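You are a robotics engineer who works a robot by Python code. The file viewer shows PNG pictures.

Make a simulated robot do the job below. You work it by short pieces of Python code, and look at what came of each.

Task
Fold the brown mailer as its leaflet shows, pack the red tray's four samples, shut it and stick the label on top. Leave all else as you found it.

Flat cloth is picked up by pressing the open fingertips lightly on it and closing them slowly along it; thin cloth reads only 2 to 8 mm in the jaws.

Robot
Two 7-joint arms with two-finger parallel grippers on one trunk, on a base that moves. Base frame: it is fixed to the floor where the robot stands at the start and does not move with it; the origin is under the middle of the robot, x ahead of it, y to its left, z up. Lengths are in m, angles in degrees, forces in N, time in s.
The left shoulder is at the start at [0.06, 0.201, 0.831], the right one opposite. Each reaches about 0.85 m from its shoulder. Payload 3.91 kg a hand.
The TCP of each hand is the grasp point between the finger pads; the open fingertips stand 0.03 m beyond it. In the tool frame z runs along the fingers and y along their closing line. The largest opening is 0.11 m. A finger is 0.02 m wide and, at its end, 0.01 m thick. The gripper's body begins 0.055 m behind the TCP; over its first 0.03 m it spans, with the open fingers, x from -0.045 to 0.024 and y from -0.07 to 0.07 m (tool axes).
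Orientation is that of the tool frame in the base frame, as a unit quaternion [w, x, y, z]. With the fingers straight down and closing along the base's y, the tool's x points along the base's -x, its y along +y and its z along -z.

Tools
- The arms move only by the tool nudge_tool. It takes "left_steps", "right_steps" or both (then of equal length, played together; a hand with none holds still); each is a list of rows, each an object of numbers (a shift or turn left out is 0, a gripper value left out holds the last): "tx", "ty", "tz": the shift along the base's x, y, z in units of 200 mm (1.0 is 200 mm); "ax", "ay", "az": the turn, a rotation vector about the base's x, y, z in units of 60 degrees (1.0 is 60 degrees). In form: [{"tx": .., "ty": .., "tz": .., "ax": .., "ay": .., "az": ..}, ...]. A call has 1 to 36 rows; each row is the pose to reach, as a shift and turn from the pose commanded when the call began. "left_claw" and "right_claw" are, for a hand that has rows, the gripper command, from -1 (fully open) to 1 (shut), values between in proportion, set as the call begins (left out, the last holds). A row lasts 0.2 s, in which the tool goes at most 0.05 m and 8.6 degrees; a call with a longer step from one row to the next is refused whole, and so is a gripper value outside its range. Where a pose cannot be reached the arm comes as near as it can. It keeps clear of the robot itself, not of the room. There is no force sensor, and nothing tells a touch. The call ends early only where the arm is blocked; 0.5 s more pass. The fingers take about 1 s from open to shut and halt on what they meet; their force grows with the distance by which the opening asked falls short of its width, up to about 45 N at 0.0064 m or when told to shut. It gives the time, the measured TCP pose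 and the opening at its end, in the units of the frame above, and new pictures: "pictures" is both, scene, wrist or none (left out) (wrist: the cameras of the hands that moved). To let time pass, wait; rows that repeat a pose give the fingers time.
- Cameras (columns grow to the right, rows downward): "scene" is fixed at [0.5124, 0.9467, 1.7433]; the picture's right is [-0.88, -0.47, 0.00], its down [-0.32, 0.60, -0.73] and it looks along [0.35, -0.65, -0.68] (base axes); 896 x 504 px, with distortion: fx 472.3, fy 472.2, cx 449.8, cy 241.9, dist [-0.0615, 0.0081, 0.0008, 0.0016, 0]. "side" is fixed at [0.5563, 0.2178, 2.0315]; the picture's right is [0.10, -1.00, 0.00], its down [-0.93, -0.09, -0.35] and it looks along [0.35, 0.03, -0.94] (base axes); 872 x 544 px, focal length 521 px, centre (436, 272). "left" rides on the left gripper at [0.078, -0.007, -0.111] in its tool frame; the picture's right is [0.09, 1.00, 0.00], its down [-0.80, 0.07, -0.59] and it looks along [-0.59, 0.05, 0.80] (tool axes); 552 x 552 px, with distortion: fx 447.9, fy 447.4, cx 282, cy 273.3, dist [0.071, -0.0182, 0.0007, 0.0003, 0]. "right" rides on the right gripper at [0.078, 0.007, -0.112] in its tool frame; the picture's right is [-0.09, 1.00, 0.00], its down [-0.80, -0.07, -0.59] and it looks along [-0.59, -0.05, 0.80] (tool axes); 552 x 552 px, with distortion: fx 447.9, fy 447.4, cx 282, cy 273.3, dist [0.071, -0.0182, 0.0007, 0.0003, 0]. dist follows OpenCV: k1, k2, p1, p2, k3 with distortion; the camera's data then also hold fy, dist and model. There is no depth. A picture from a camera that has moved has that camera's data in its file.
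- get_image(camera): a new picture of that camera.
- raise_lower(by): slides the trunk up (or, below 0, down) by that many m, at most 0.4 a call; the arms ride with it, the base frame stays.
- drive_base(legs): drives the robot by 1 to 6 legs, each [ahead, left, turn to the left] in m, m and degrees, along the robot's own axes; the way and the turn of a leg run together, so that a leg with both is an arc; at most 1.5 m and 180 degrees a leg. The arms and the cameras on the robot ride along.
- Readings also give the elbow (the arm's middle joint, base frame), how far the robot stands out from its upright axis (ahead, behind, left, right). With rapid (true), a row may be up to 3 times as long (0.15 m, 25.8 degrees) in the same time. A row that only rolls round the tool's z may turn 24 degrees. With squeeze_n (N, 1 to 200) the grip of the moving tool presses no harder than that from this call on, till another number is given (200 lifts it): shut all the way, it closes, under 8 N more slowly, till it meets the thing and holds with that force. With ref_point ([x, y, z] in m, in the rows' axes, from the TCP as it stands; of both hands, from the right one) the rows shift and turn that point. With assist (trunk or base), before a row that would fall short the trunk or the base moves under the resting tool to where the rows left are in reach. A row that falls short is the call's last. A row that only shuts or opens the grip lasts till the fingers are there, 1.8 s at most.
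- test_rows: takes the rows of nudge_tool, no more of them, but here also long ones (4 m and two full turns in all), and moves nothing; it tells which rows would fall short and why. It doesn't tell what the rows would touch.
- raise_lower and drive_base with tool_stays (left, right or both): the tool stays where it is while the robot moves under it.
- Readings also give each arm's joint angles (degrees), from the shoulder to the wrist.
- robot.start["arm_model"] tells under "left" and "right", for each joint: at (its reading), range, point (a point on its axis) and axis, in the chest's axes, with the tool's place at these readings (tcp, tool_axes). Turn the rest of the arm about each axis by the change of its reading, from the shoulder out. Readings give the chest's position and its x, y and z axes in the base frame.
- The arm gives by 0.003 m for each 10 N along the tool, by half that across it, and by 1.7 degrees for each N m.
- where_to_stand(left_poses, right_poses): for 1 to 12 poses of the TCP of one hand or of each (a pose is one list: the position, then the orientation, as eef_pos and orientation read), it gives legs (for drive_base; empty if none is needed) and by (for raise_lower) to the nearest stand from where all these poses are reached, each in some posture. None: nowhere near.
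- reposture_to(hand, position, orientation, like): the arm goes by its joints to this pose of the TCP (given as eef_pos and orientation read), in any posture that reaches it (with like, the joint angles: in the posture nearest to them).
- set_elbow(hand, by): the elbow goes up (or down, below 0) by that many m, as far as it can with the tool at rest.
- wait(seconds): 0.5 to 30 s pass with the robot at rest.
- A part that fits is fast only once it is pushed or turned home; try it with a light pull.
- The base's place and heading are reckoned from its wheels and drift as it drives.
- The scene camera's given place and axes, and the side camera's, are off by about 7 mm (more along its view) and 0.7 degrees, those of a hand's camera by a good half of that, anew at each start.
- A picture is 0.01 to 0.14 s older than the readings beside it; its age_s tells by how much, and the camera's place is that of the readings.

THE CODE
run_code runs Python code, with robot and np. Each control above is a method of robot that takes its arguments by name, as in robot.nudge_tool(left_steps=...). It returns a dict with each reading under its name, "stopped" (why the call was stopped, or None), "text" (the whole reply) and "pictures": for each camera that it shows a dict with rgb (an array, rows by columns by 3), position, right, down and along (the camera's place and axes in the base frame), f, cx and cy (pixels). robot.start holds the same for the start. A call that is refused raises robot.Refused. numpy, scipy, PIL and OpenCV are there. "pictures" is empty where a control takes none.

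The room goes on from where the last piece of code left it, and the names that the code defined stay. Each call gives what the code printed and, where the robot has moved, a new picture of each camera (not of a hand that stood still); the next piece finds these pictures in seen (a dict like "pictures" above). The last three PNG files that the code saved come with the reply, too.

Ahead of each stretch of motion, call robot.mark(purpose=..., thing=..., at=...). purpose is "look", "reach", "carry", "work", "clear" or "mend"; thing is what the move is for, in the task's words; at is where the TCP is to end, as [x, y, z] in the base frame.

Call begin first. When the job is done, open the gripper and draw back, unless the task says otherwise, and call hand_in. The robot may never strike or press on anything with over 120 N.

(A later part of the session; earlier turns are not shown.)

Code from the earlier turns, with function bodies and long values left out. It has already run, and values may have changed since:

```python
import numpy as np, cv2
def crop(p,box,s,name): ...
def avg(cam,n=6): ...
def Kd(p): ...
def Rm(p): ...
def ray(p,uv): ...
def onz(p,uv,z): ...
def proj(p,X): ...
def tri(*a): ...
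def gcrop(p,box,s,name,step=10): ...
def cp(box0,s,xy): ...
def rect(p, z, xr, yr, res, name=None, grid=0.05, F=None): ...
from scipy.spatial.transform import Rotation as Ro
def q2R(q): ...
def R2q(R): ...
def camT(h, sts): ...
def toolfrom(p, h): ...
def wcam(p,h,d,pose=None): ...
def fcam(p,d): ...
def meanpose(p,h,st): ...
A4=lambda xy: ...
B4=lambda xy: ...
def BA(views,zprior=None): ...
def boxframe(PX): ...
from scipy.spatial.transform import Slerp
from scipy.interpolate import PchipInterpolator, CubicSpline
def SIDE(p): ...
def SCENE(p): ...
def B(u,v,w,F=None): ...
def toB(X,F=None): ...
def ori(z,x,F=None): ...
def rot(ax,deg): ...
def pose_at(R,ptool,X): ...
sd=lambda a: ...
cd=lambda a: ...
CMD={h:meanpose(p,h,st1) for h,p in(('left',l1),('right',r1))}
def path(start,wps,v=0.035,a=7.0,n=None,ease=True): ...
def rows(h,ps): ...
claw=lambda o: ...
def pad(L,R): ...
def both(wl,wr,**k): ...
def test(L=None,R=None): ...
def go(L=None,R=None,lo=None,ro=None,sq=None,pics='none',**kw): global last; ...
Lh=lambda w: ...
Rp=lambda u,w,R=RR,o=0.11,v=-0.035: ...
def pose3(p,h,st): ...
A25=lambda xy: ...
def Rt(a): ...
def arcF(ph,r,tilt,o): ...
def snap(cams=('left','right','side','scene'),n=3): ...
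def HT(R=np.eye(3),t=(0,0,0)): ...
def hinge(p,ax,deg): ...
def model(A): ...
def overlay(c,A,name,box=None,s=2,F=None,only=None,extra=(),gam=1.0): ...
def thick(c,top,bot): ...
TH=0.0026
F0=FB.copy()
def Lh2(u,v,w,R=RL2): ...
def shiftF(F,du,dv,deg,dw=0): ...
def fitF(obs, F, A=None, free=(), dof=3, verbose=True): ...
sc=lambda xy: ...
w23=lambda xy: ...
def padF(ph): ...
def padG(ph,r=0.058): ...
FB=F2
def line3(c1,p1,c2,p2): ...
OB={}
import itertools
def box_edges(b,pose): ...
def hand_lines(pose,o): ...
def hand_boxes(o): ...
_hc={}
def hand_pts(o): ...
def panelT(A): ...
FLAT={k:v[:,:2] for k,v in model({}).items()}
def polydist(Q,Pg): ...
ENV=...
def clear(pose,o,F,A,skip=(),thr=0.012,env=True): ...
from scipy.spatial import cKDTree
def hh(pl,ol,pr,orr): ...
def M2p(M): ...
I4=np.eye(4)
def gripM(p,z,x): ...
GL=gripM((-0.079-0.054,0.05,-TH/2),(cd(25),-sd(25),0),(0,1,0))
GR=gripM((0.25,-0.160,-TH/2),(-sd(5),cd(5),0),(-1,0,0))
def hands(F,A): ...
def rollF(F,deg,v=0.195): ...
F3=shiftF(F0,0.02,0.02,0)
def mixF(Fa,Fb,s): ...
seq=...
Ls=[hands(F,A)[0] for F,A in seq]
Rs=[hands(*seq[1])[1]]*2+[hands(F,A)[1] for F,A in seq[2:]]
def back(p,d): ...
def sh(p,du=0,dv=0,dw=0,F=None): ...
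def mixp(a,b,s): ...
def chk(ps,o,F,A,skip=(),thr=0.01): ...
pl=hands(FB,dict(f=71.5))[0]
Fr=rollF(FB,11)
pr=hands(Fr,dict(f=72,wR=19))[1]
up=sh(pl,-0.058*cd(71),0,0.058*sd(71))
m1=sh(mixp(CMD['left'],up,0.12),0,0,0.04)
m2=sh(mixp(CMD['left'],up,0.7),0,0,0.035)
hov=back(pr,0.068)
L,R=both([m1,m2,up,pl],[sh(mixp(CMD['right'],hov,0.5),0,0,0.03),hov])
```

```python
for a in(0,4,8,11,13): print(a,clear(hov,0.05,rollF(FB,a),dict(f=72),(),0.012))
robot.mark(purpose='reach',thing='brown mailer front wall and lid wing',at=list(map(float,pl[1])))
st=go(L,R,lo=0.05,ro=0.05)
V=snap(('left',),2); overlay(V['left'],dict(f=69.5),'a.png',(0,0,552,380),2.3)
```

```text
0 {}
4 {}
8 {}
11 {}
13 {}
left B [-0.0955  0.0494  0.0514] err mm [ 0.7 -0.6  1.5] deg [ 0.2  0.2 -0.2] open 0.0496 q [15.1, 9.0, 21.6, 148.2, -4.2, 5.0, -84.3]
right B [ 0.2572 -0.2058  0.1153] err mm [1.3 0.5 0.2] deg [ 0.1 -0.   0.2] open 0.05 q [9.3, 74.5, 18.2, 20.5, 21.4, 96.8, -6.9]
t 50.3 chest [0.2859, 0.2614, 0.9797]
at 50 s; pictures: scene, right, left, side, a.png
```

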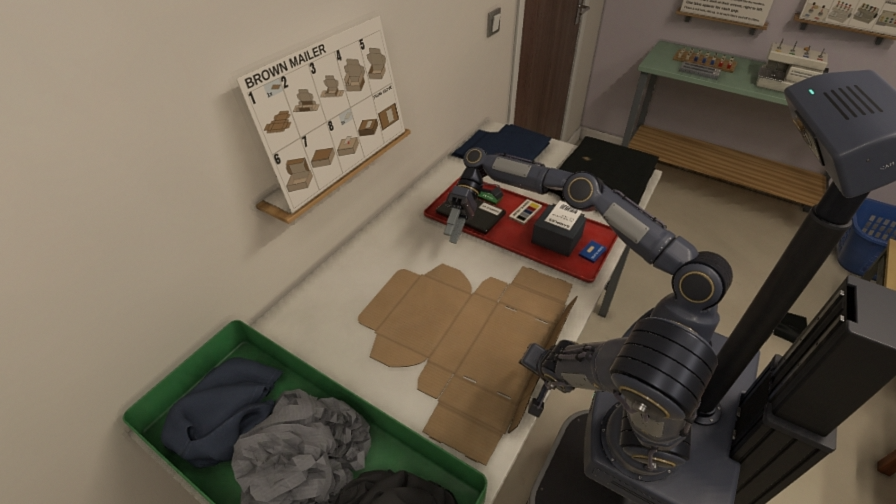

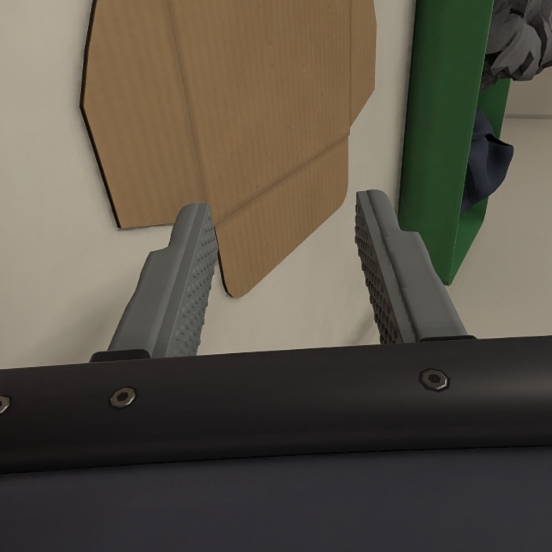

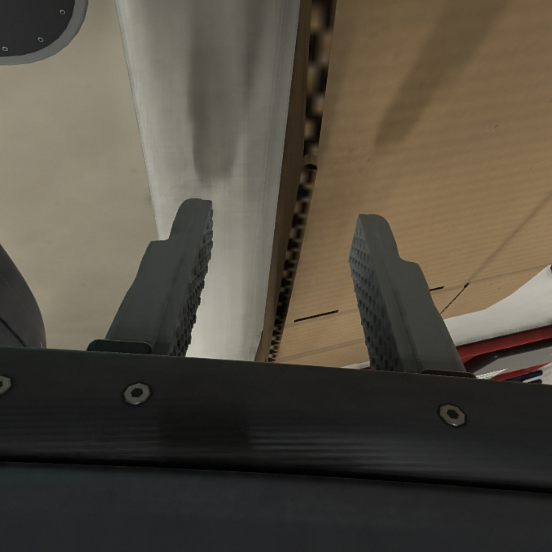

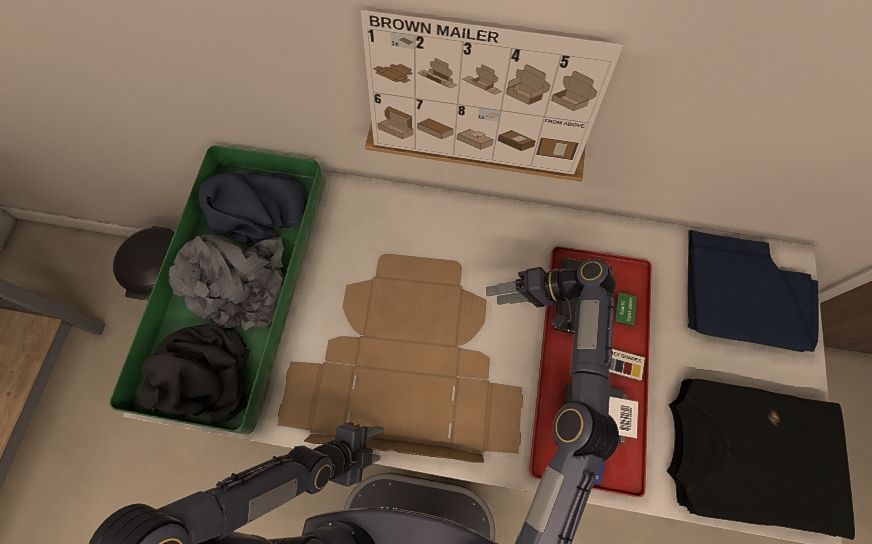

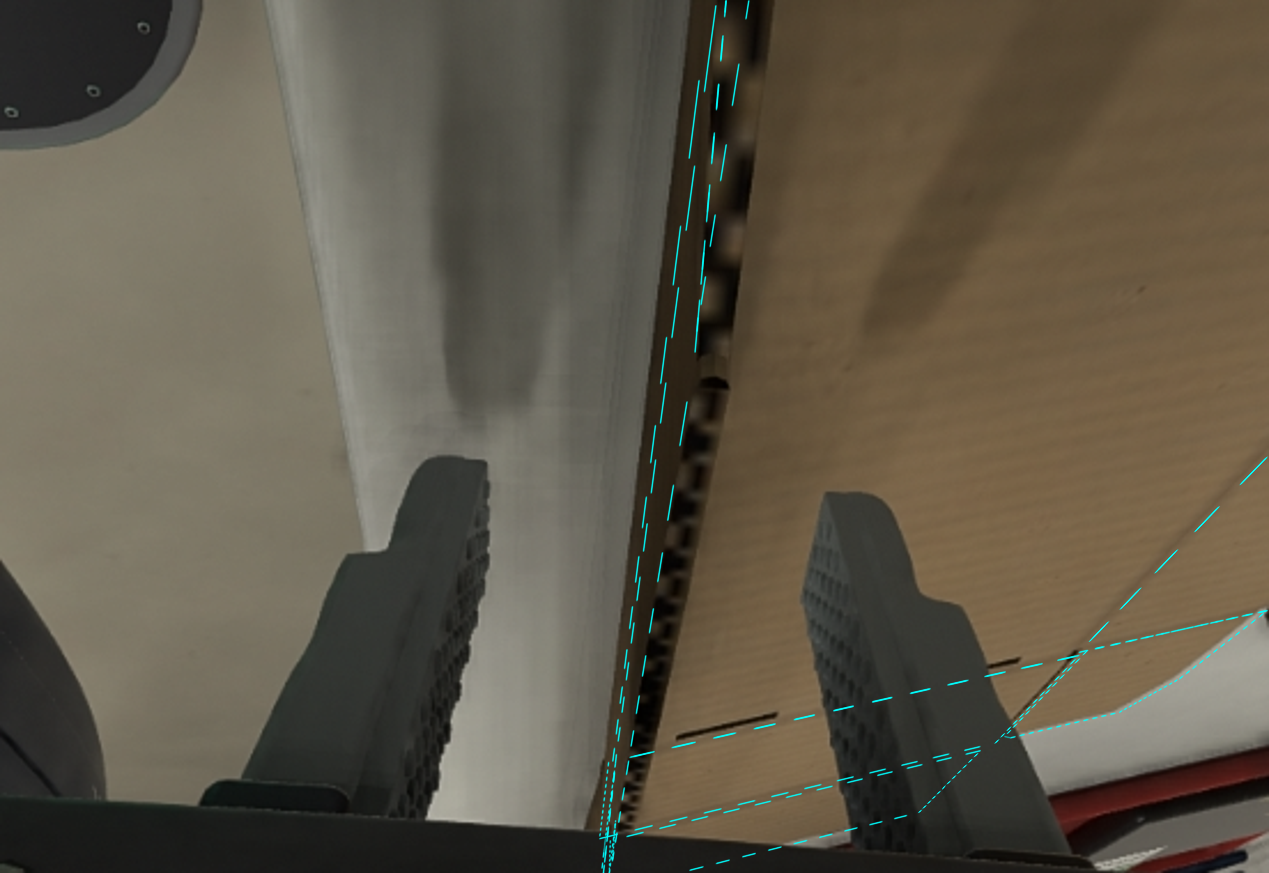

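```python
robot.mark(purpose='work',thing='brown mailer (tip it to reach the lid wing)',at=list(map(float,hands(Fr,dict(f=77))[0][1])))
st=go([CMD['left']],None,lo=0,sq=40)
L=path(CMD['left'],[hands(rollF(FB,a),dict(f=71.5+a/2))[0] for a in(3,6,9,11)],n=6); test(L)
st=go(L)
V=snap()
overlay(V['right'],dict(f=77),'a.png',(0,0,552,380),2.3,F=Fr); overlay(V['side'],dict(f=77),'b.png',(270,240,540,490),4.5,F=Fr); overlay(V['scene'],dict(f=77),'c.png',(340,230,610,470),4.5,F=Fr)
```

```text
left B [-0.0958  0.0492  0.051 ] err mm [ 0.4 -0.8  1.1] deg [-0.2 -0.  -0.2] open 0.0027 q [17.4, 9.3, 23.6, 148.4, -3.5, 4.4, -85.5]
right B [ 0.2572 -0.2053  0.1158] err mm [1.3 1.  0.7] deg [ 0.1 -0.   0.2] open 0.05 q [9.2, 74.5, 18.2, 20.4, 21.4, 96.8, -6.9]
t 52.9 chest [0.2858, 0.2614, 0.9798]
6 rows: every row is in reach
left B [-0.0913  0.0636  0.0795] err mm [-0.2  0.6  1.5] deg [ 0.2 -0.1 -0.2] open 0.0027 q [65.4, 7.3, 60.8, 143.4, 27.5, 22.5, -121.0]
right B [ 0.2581 -0.2046  0.1169] err mm [2.2 1.7 1.8] deg [ 0.1 -0.   0.2] open 0.05 q [9.2, 74.5, 18.2, 20.4, 21.4, 96.8, -6.9]
t 55.2 chest [0.2859, 0.2615, 0.9797]
at 55 s; pictures: scene, left, side, a.png, b.png, c.png
```

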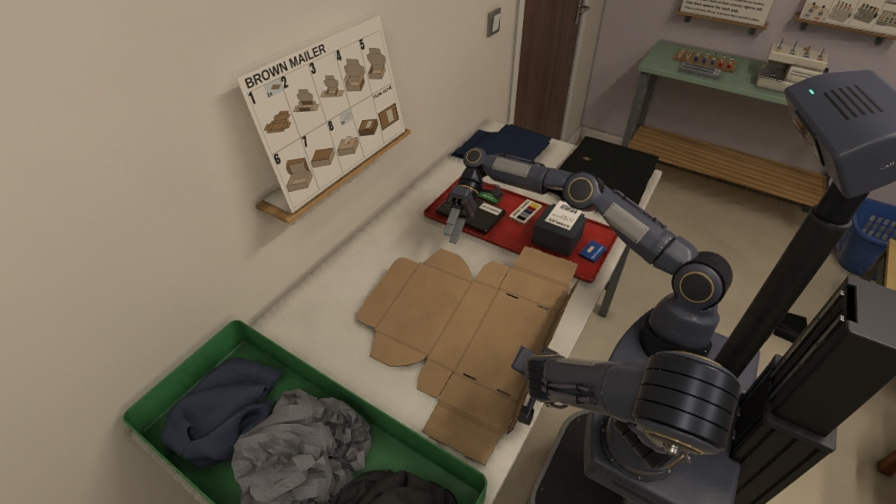

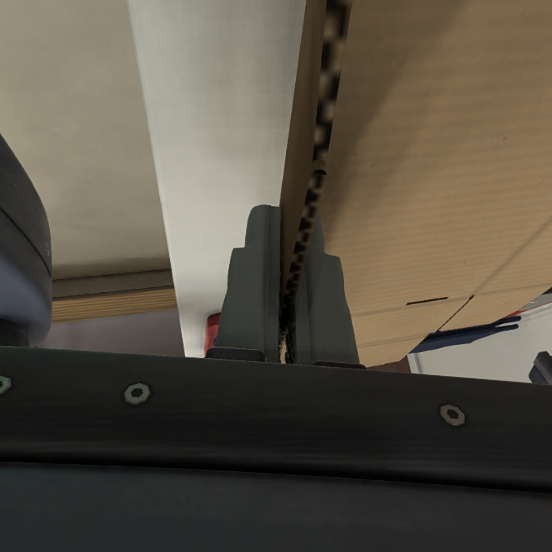

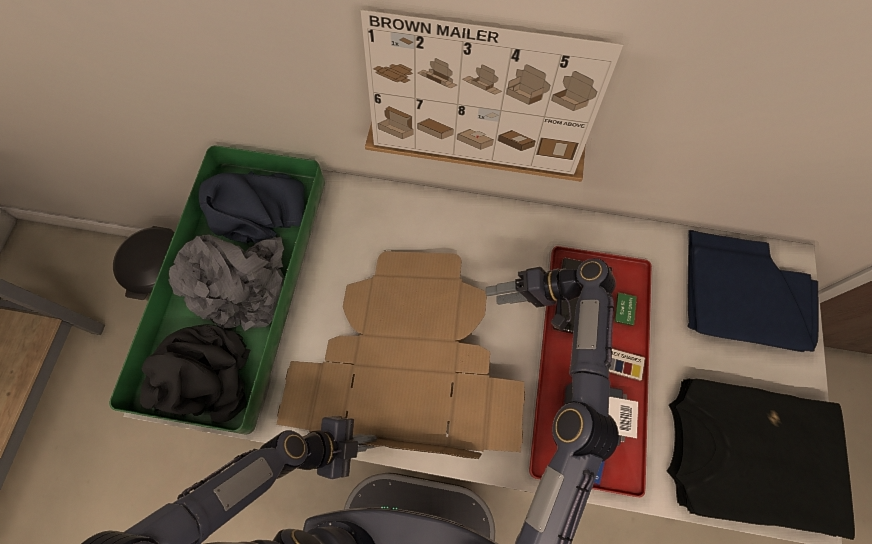

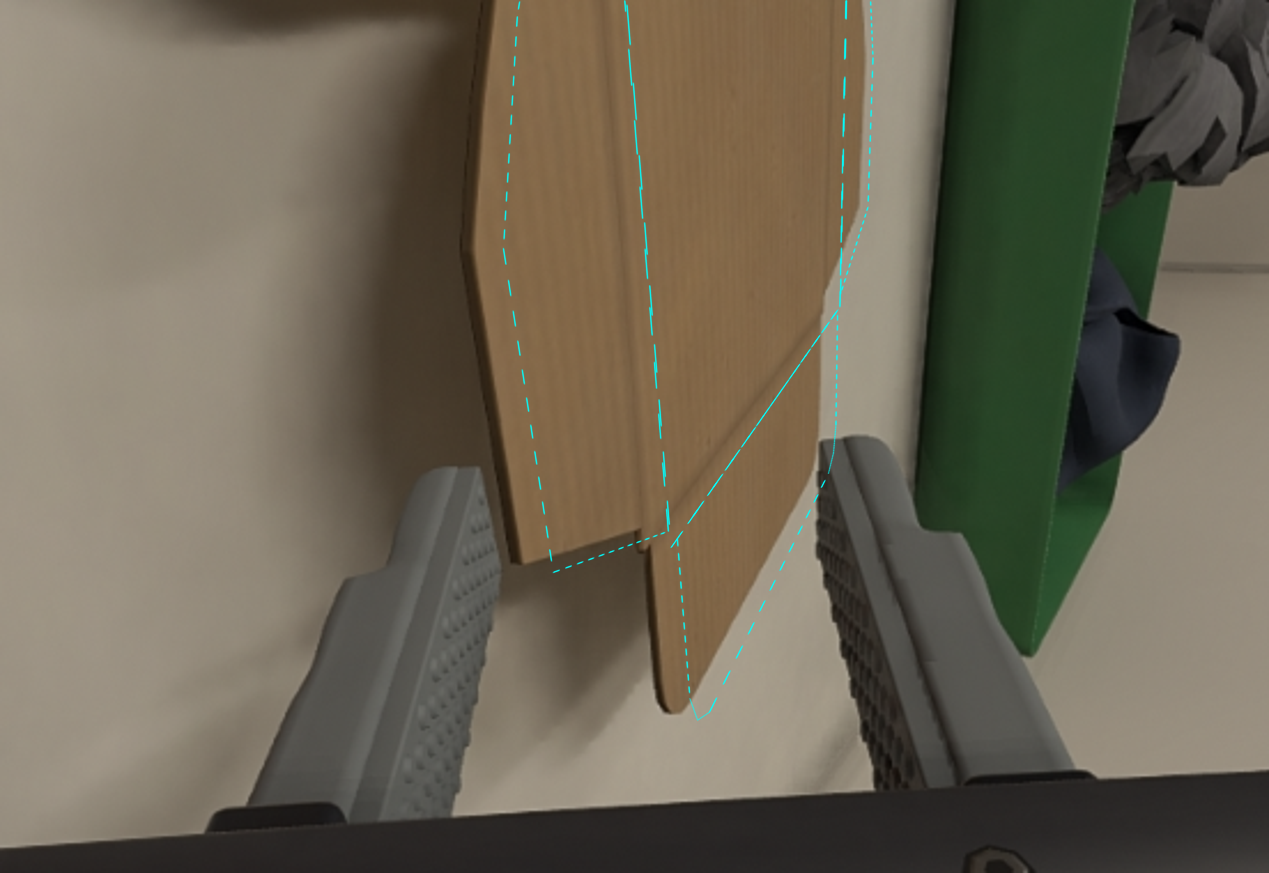

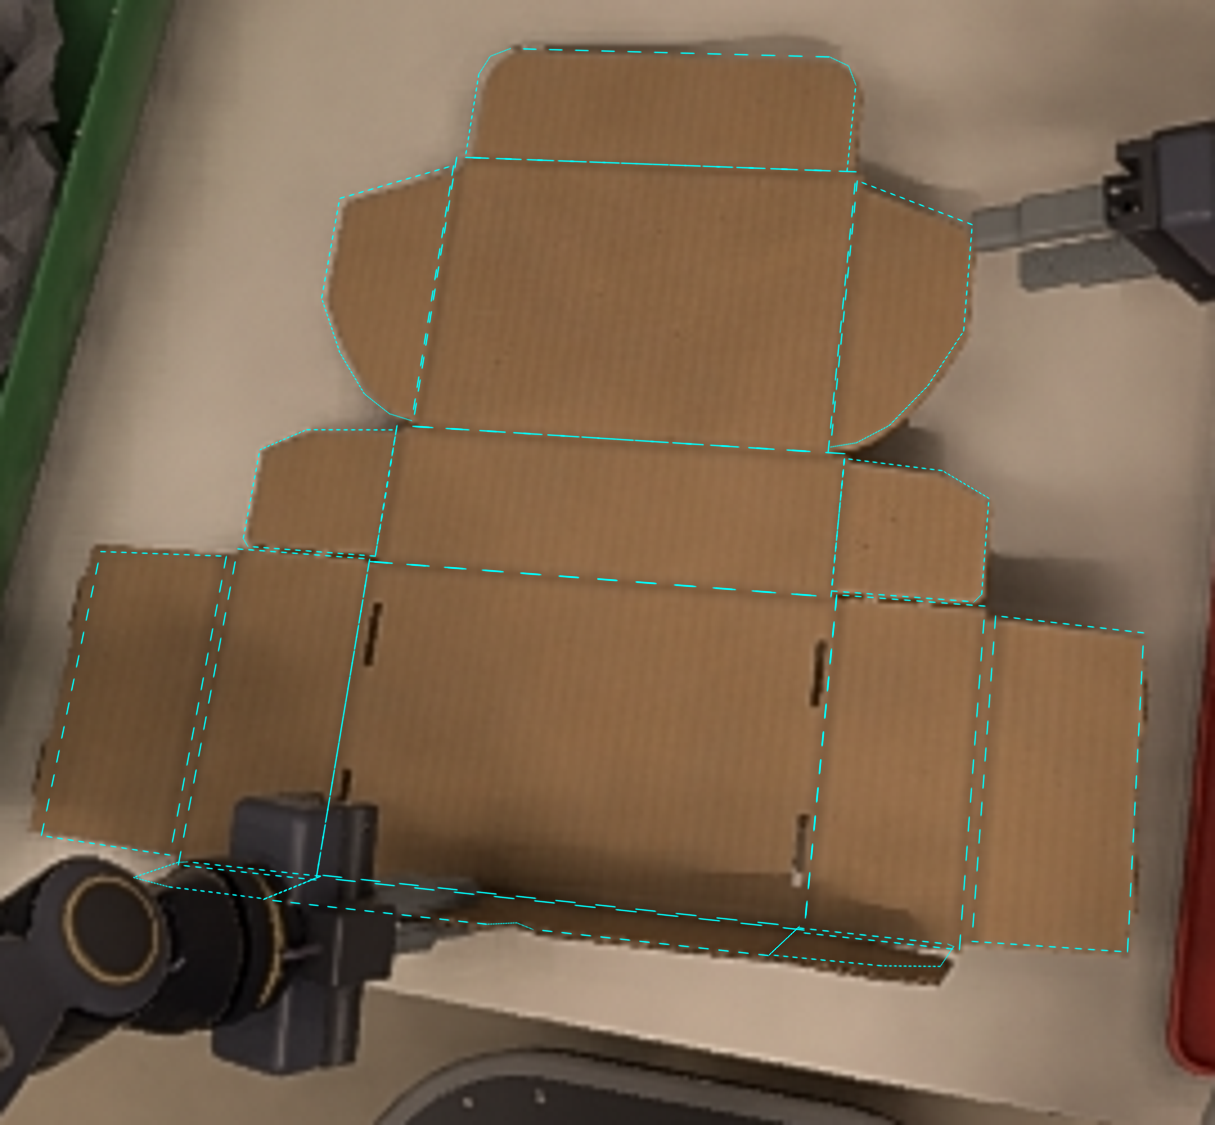

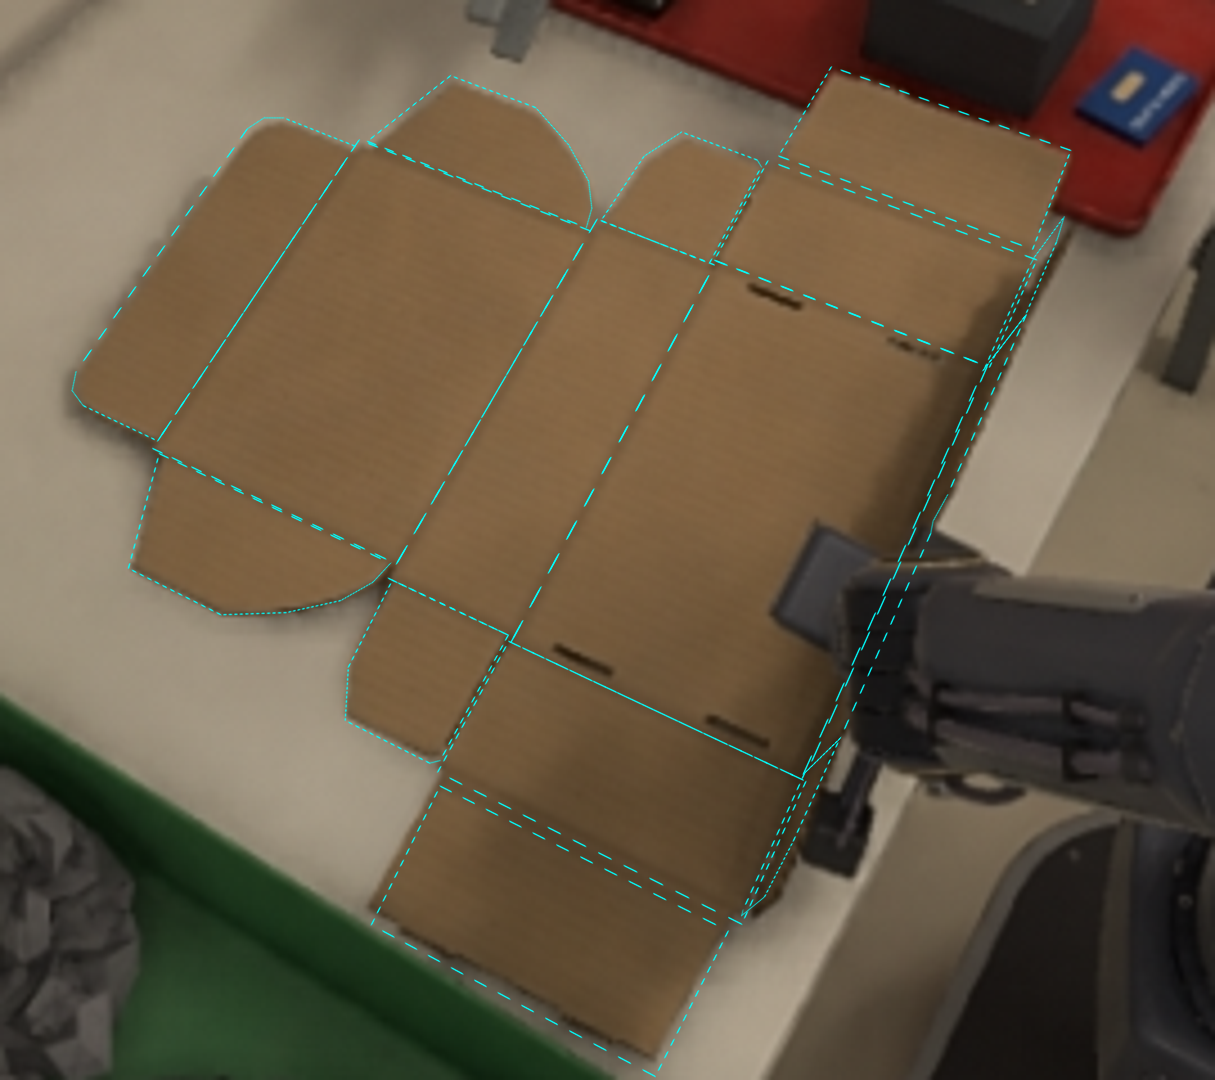

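```python
sc2=lambda xy:cp((340,230),4.5,xy)
obs=[(V['right'],p,w23(xy),2) for p,xy in [(('wR',4),(474,248)),(('wR',5),(524,564)),(('wR',6),(641,528)),(('wL',5),(859,203))]]
obs+=[(V['side'],p,sc(xy),0.5) for p,xy in [(('wR',5),(976,226)),(('wL',5),(343,200)),(('ebR',3),(990,498)),((.0584,-.1171,0),(822,640)),((.0254,-.1171,0),(815,706)),((.0584,.1171,0),(379,603)),((.0254,.1171,0),(368,666)),(('iR',1),(1128,952)),(('efR',4),(938,984))]]
obs+=[(V['scene'],p,sc2(xy),0.5) for p,xy in [(('wR',5),(452,81)),(('wL',5),(130,568)),(('ebR',3),(683,134)),((.0584,-.1171,0),(748,286)),((.0254,-.1171,0),(802,306)),((.0584,.1171,0),(555,649)),((.0254,.1171,0),(612,673)),((-.0584,.1171,0),(768,744)),(('iR',1),(1070,153))]]
Fm,Am=fitF(obs,Fr,dict(f=75),('f','b','l'),dof=6)
D=np.linalg.inv(Fr)@Fm; print(D[:3,3],np.degrees(Ro.from_matrix(D[:3,:3]).as_rotvec()))
Am['wR']=19
pl_m,pr=hands(Fm,Am); print(toB(pr[1]),toB(CMD['left'][1]),toB(pl_m[1]),np.degrees(Ro.from_matrix(pl_m[0]@CMD['left'][0].T).as_rotvec()))
```

```text
centre in F0 [-0.0684  0.0179  0.0322] yaw 4.26 {'f': 71.4, 'b': 7.3, 'l': -11.8} res [  0.1   1.6  -2.4   2.1  -0.3   0.4   3.7  -0.7  -0.3   1.   -2.2   0.2   2.   -0.2   2.9  -0.4   3.4   0.2   0.4   0.9   1.    1.6   4.5  -1.6 -17.   -0.7
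  -0.2   0.2   0.9  -1.3  -0.6  -1.4  -0.9  -0.   -0.4   0.7   1.5  -2.1   2.7  -0.5   3.    0.2  -2.2   2.6]
[-0.0002 -0.0038 -0.0058] [ 1.9339 -0.9441  0.5639]
[ 0.2514 -0.1505  0.0761] [-0.0911  0.063   0.078 ] [-0.0978  0.0553  0.0722] [ 1.8943 -6.3597  1.71  ]
at 55 s; pictures: none, as the robot has not moved
```

```python
obs2=[o for o in obs if not(isinstance(o[1][0],str) and o[1][0]=='efR')]
Fm,Am=fitF(obs2,Fr,dict(f=75),('b','l','wR'),dof=6)
D=np.linalg.inv(Fr)@Fm; print(D[:3,3],np.degrees(Ro.from_matrix(D[:3,:3]).as_rotvec()))
overlay(V['left'],dict(Am,f=76),'a.png',(0,0,552,380),2.3,F=Fm); overlay(V['side'],dict(Am,f=72),'b.png',(300,400,540,490),5.5,F=Fm,gam=0.7)
```

```text
centre in F0 [-0.0683  0.0214  0.0356] yaw 3.15 {'b': 5.0, 'l': -4.9, 'wR': 0.6} res [ 0.5  0.  -0.6  1.4  0.   0.4  0.4  0.9 -0.5  1.1 -0.1 -0.1  0.5  1.   0.4 -0.2  0.4  0.2 -0.8 -0.2 -0.9  0.2  0.6  0.   0.2 -0.5  0.2  0.1 -0.2  0.1 -0.8
  0.1 -0.3  0.4 -0.4 -0.3  0.5  1.   0.5  1.   0.2 -0.9]
[ 0.     -0.001  -0.0018] [ 0.6455  1.979  -0.0153]
at 55 s; pictures: a.png, b.png
```

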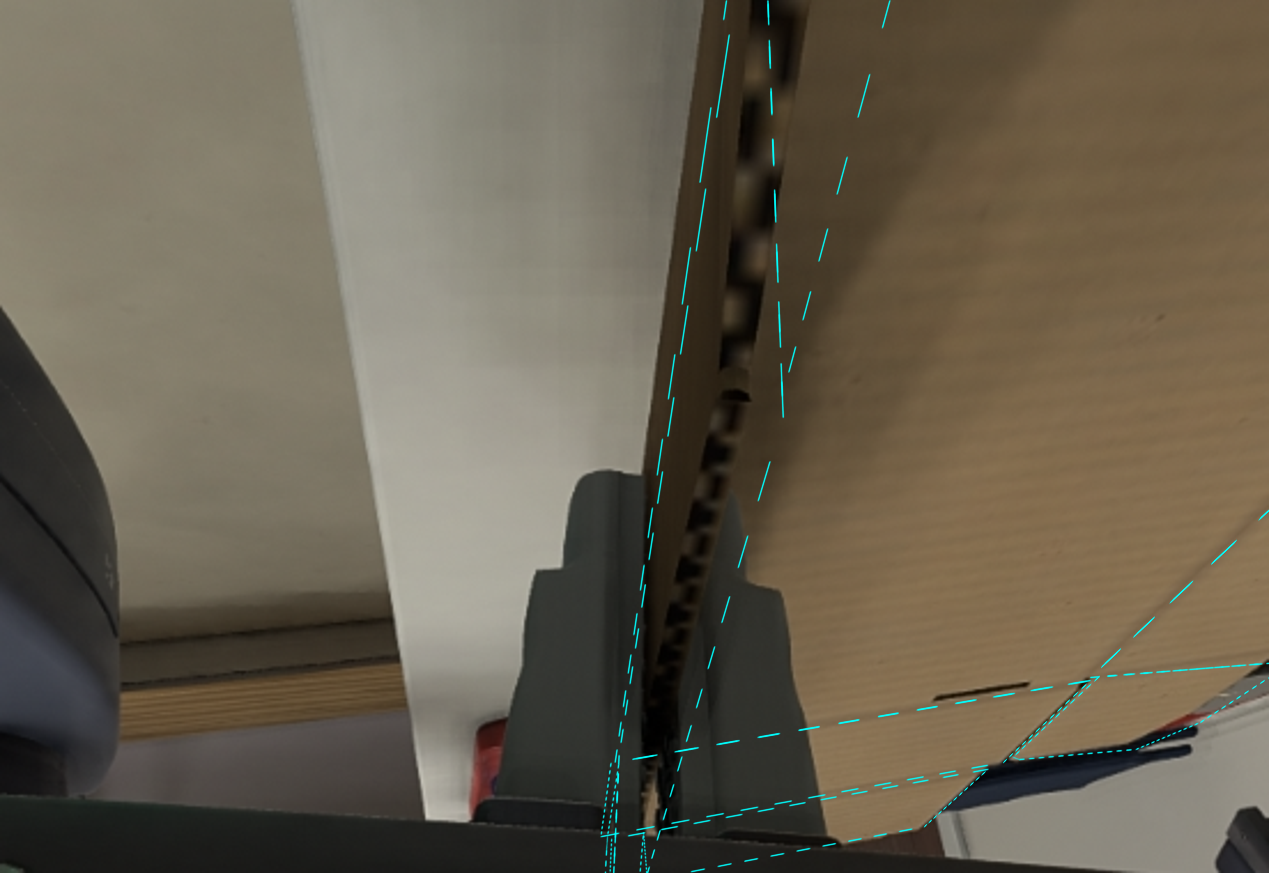

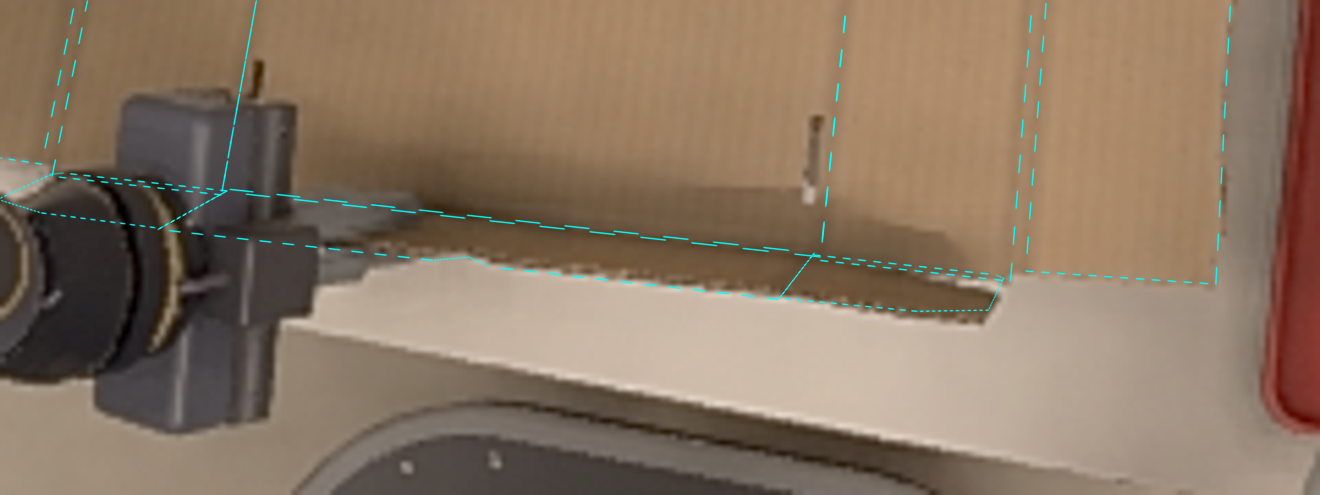

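```python
Am=dict(f=75,b=5,l=-4.9,wR=7)
pr=hands(Fm,Am)[1]
R=path(CMD['right'],[sh(back(pr,0.05),0,0,-0.002),sh(pr,0,0,-0.002)],v=0.018); chk(R,0.05,Fm,dict(Am,wR=0.6),(),0.008); test(None,R)
robot.mark(purpose='reach',thing='brown mailer lid wing',at=list(map(float,pr[1])))
st=go(None,R)
st=go(None,[pr],ro=0,sq=28)
V=snap()
overlay(V['right'],Am,'a.png',(0,0,552,380),2.3,F=Fm); overlay(V['side'],Am,'b.png',(270,240,570,490),4,F=Fm)
```

```text
7 rows: every row is in reach
left B [-0.0911  0.0634  0.0796] err mm [0.  0.4 1.6] deg [ 0.1  0.  -0.1] open 0.0027 q [65.3, 7.3, 60.8, 143.4, 27.5, 22.5, -120.9]
right B [ 0.2498 -0.152   0.0647] err mm [-0.  2.  0.] deg [-0.   0.1  0.1] open 0.05 q [11.8, 79.8, 23.6, 29.8, 27.5, 87.9, -12.6]
t 57.2 chest [0.2859, 0.2616, 0.9797]
left B [-0.0911  0.0633  0.0796] err mm [0.  0.3 1.6] deg [ 0.1  0.  -0.1] open 0.0027 q [65.3, 7.3, 60.8, 143.4, 27.5, 22.5, -120.9]
right B [ 0.2504 -0.1529  0.0688] err mm [0.5 1.1 2.1] deg [-0.1  0.2 -0.1] open 0.0203 q [11.8, 79.5, 23.6, 29.7, 27.5, 88.2, -12.2]
t 58.4 chest [0.2859, 0.2616, 0.9797]
at 59 s; pictures: scene, right, side, a.png, b.png
```

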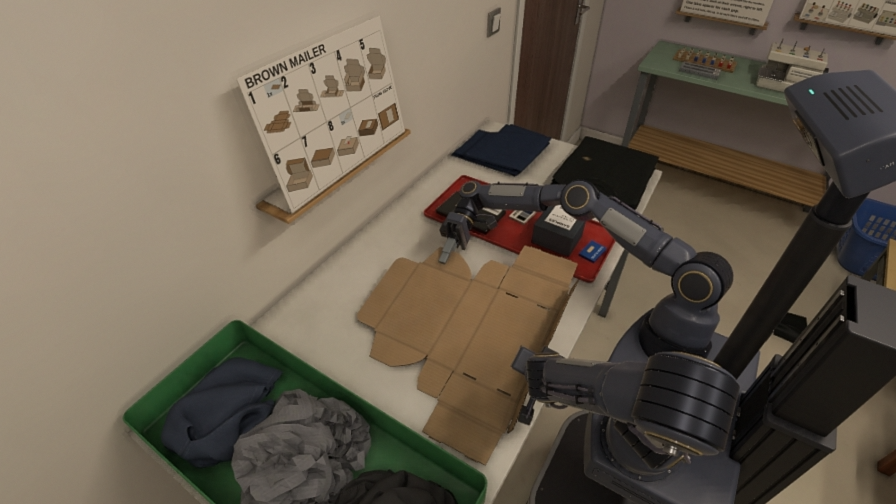

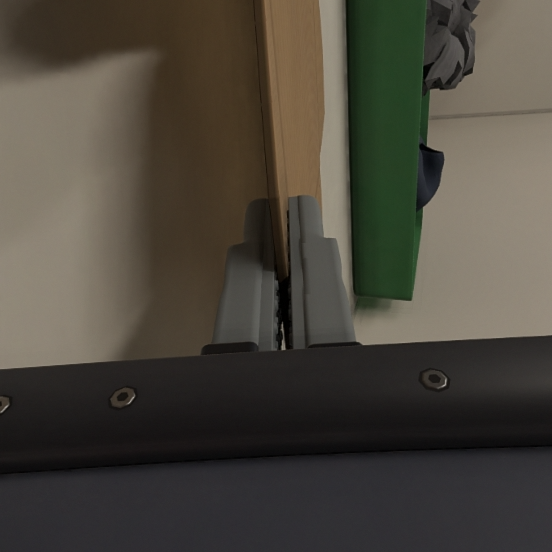

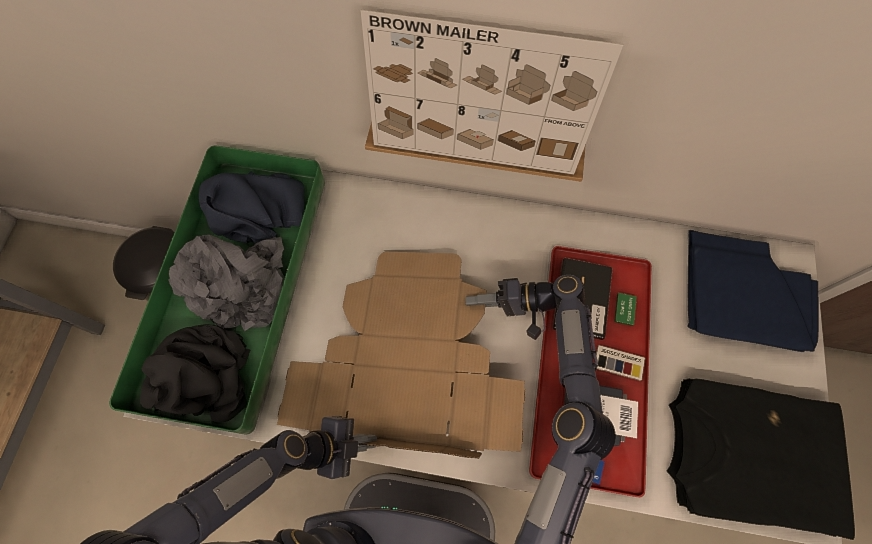

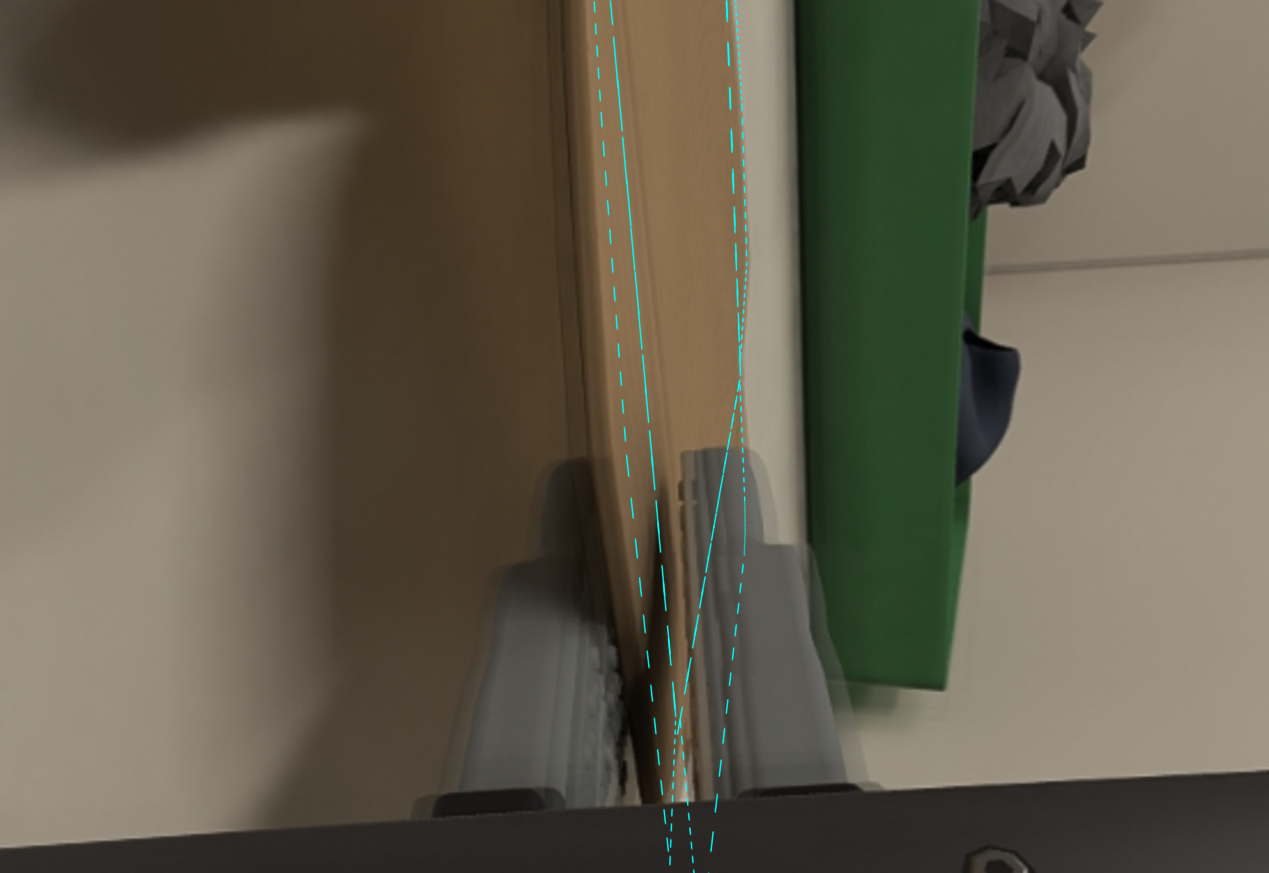

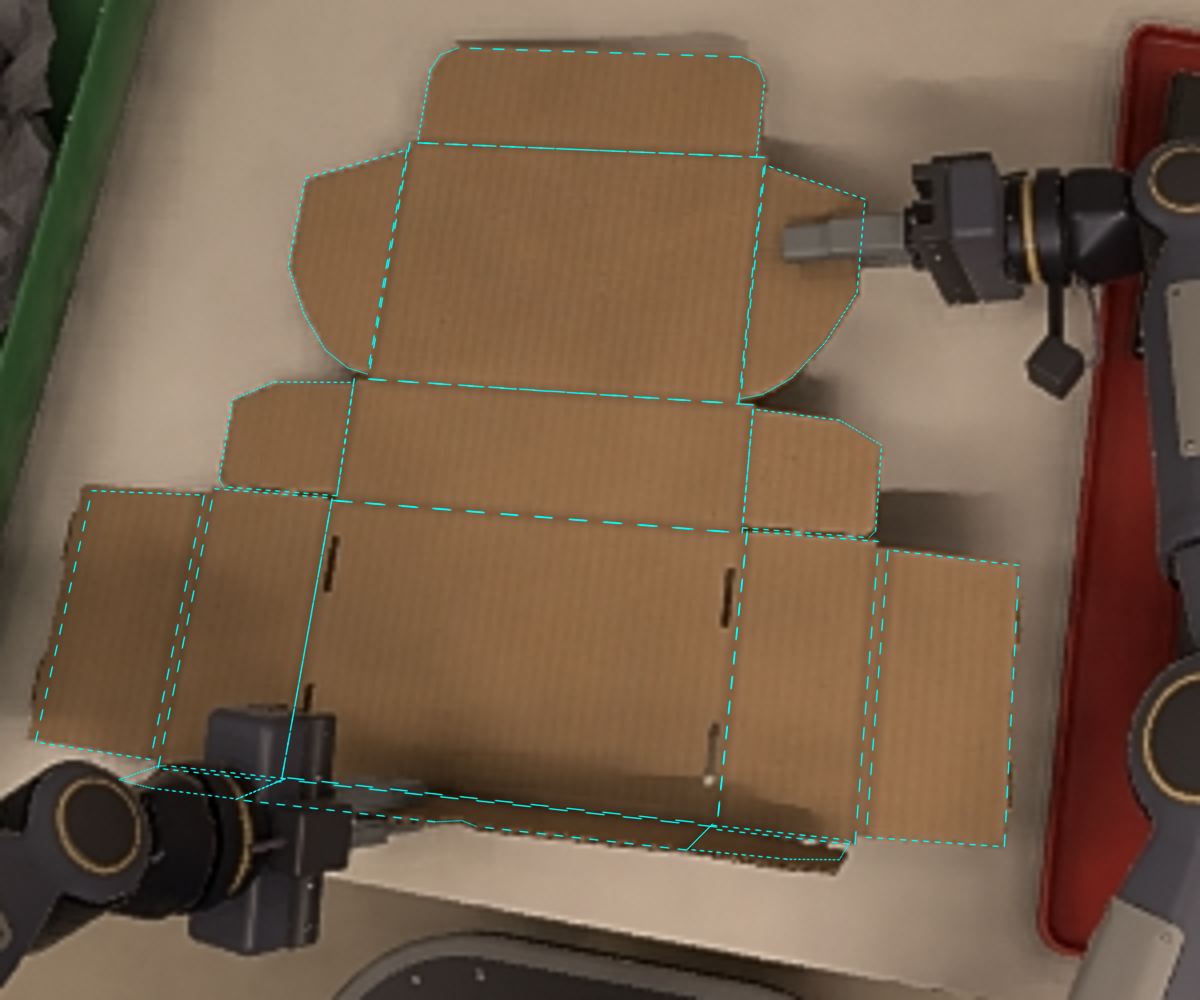

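```python
F3=shiftF(F0,0.02,0.015,0)
def state_path(keys_,n,ease=True):
    # keys_: (s,F,A)
    ss=np.array([k[0] for k in keys_],float); names=set().union(*[k[2].keys() for k in keys_])
    Pp=PchipInterpolator(ss,[k[1][:3,3] for k in keys_]); Sl=Slerp(ss,Ro.from_matrix([k[1][:3,:3] for k in keys_])); Ai={a:PchipInterpolator(ss,[k[2].get(a,0) for k in keys_]) for a in names}
    w=np.ones(n)
    if ease: w[0]=w[-1]=0.35; w[1]=w[-2]=0.75
    q=np.minimum(ss[0]+np.cumsum(w)/w.sum()*(ss[-1]-ss[0]),ss[-1])
    return [(HT(Sl(x).as_matrix(),Pp(x)),{a:float(Ai[a](x)) for a in names}) for x in q]
ks=[(5,Fm,Am),(25,rollF(FB,4.5),dict(f=76,b=25,l=-3,wR=6)),(45,mixF(FB,F3,0.15),dict(f=76,b=45,l=0,wR=4)),(70,mixF(FB,F3,0.55),dict(f=73,b=70,l=0,wR=2)),(100,mixF(FB,F3,0.92),dict(f=69,b=100,l=-3,wR=0))]
sp=state_path(ks,17)
L=[hands(F,A)[0] for F,A in sp]; R=[hands(F,A)[1] for F,A in sp]
e0=CMD['left']; m0=hands(Fm,Am)[0]; dR=Ro.from_matrix(e0[0]@m0[0].T).as_rotvec(); dt=e0[1]-m0[1]; print(np.degrees(dR),dt)
L=[(Ro.from_rotvec(dR*max(0,1-(i+1)/6)).as_matrix()@p[0],p[1]+dt*max(0,1-(i+1)/6)) for i,p in enumerate(L)]
for (F,A),a,b in zip(sp,L,R):
    c=clear(a,0.003,F,A,('f',),0.012),clear(b,0.003,F,A,('wR',),0.012)
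    if c[0] or c[1]: print(round(A['b']),c)
test(L,R)
robot.mark(purpose='work',thing='brown mailer back wall',at=list(map(float,R[-1][1])))
st=go(L,R)
Fc,Ac=sp[-1]
V=snap(); overlay(V['scene'],Ac,'a.png',(340,180,610,470),4,F=Fc); overlay(V['side'],Ac,'b.png',(270,240,570,490),4,F=Fc)
```

```text
[-0.6448  0.0323  0.0221] [-0.      0.0013 -0.0017]
17 rows: every row is in reach
left B [-0.016   0.0485  0.0499] err mm [-1.3  1.4  0.8] deg [ 0.1  0.6 -0.3] open 0.0027 q [20.0, 19.4, 24.6, 133.9, -14.9, 9.8, -81.6]
right B [ 0.1266 -0.1721  0.1711] err mm [ 0.7 -0.9  3.2] deg [-0.  -0.7 -0.5] open 0.0022 q [42.2, 57.9, 54.8, 85.7, 25.0, 58.3, -115.0]
t 63.0 chest [0.2856, 0.2613, 0.9787]
at 63 s; pictures: scene, right, left, side, a.png, b.png
```

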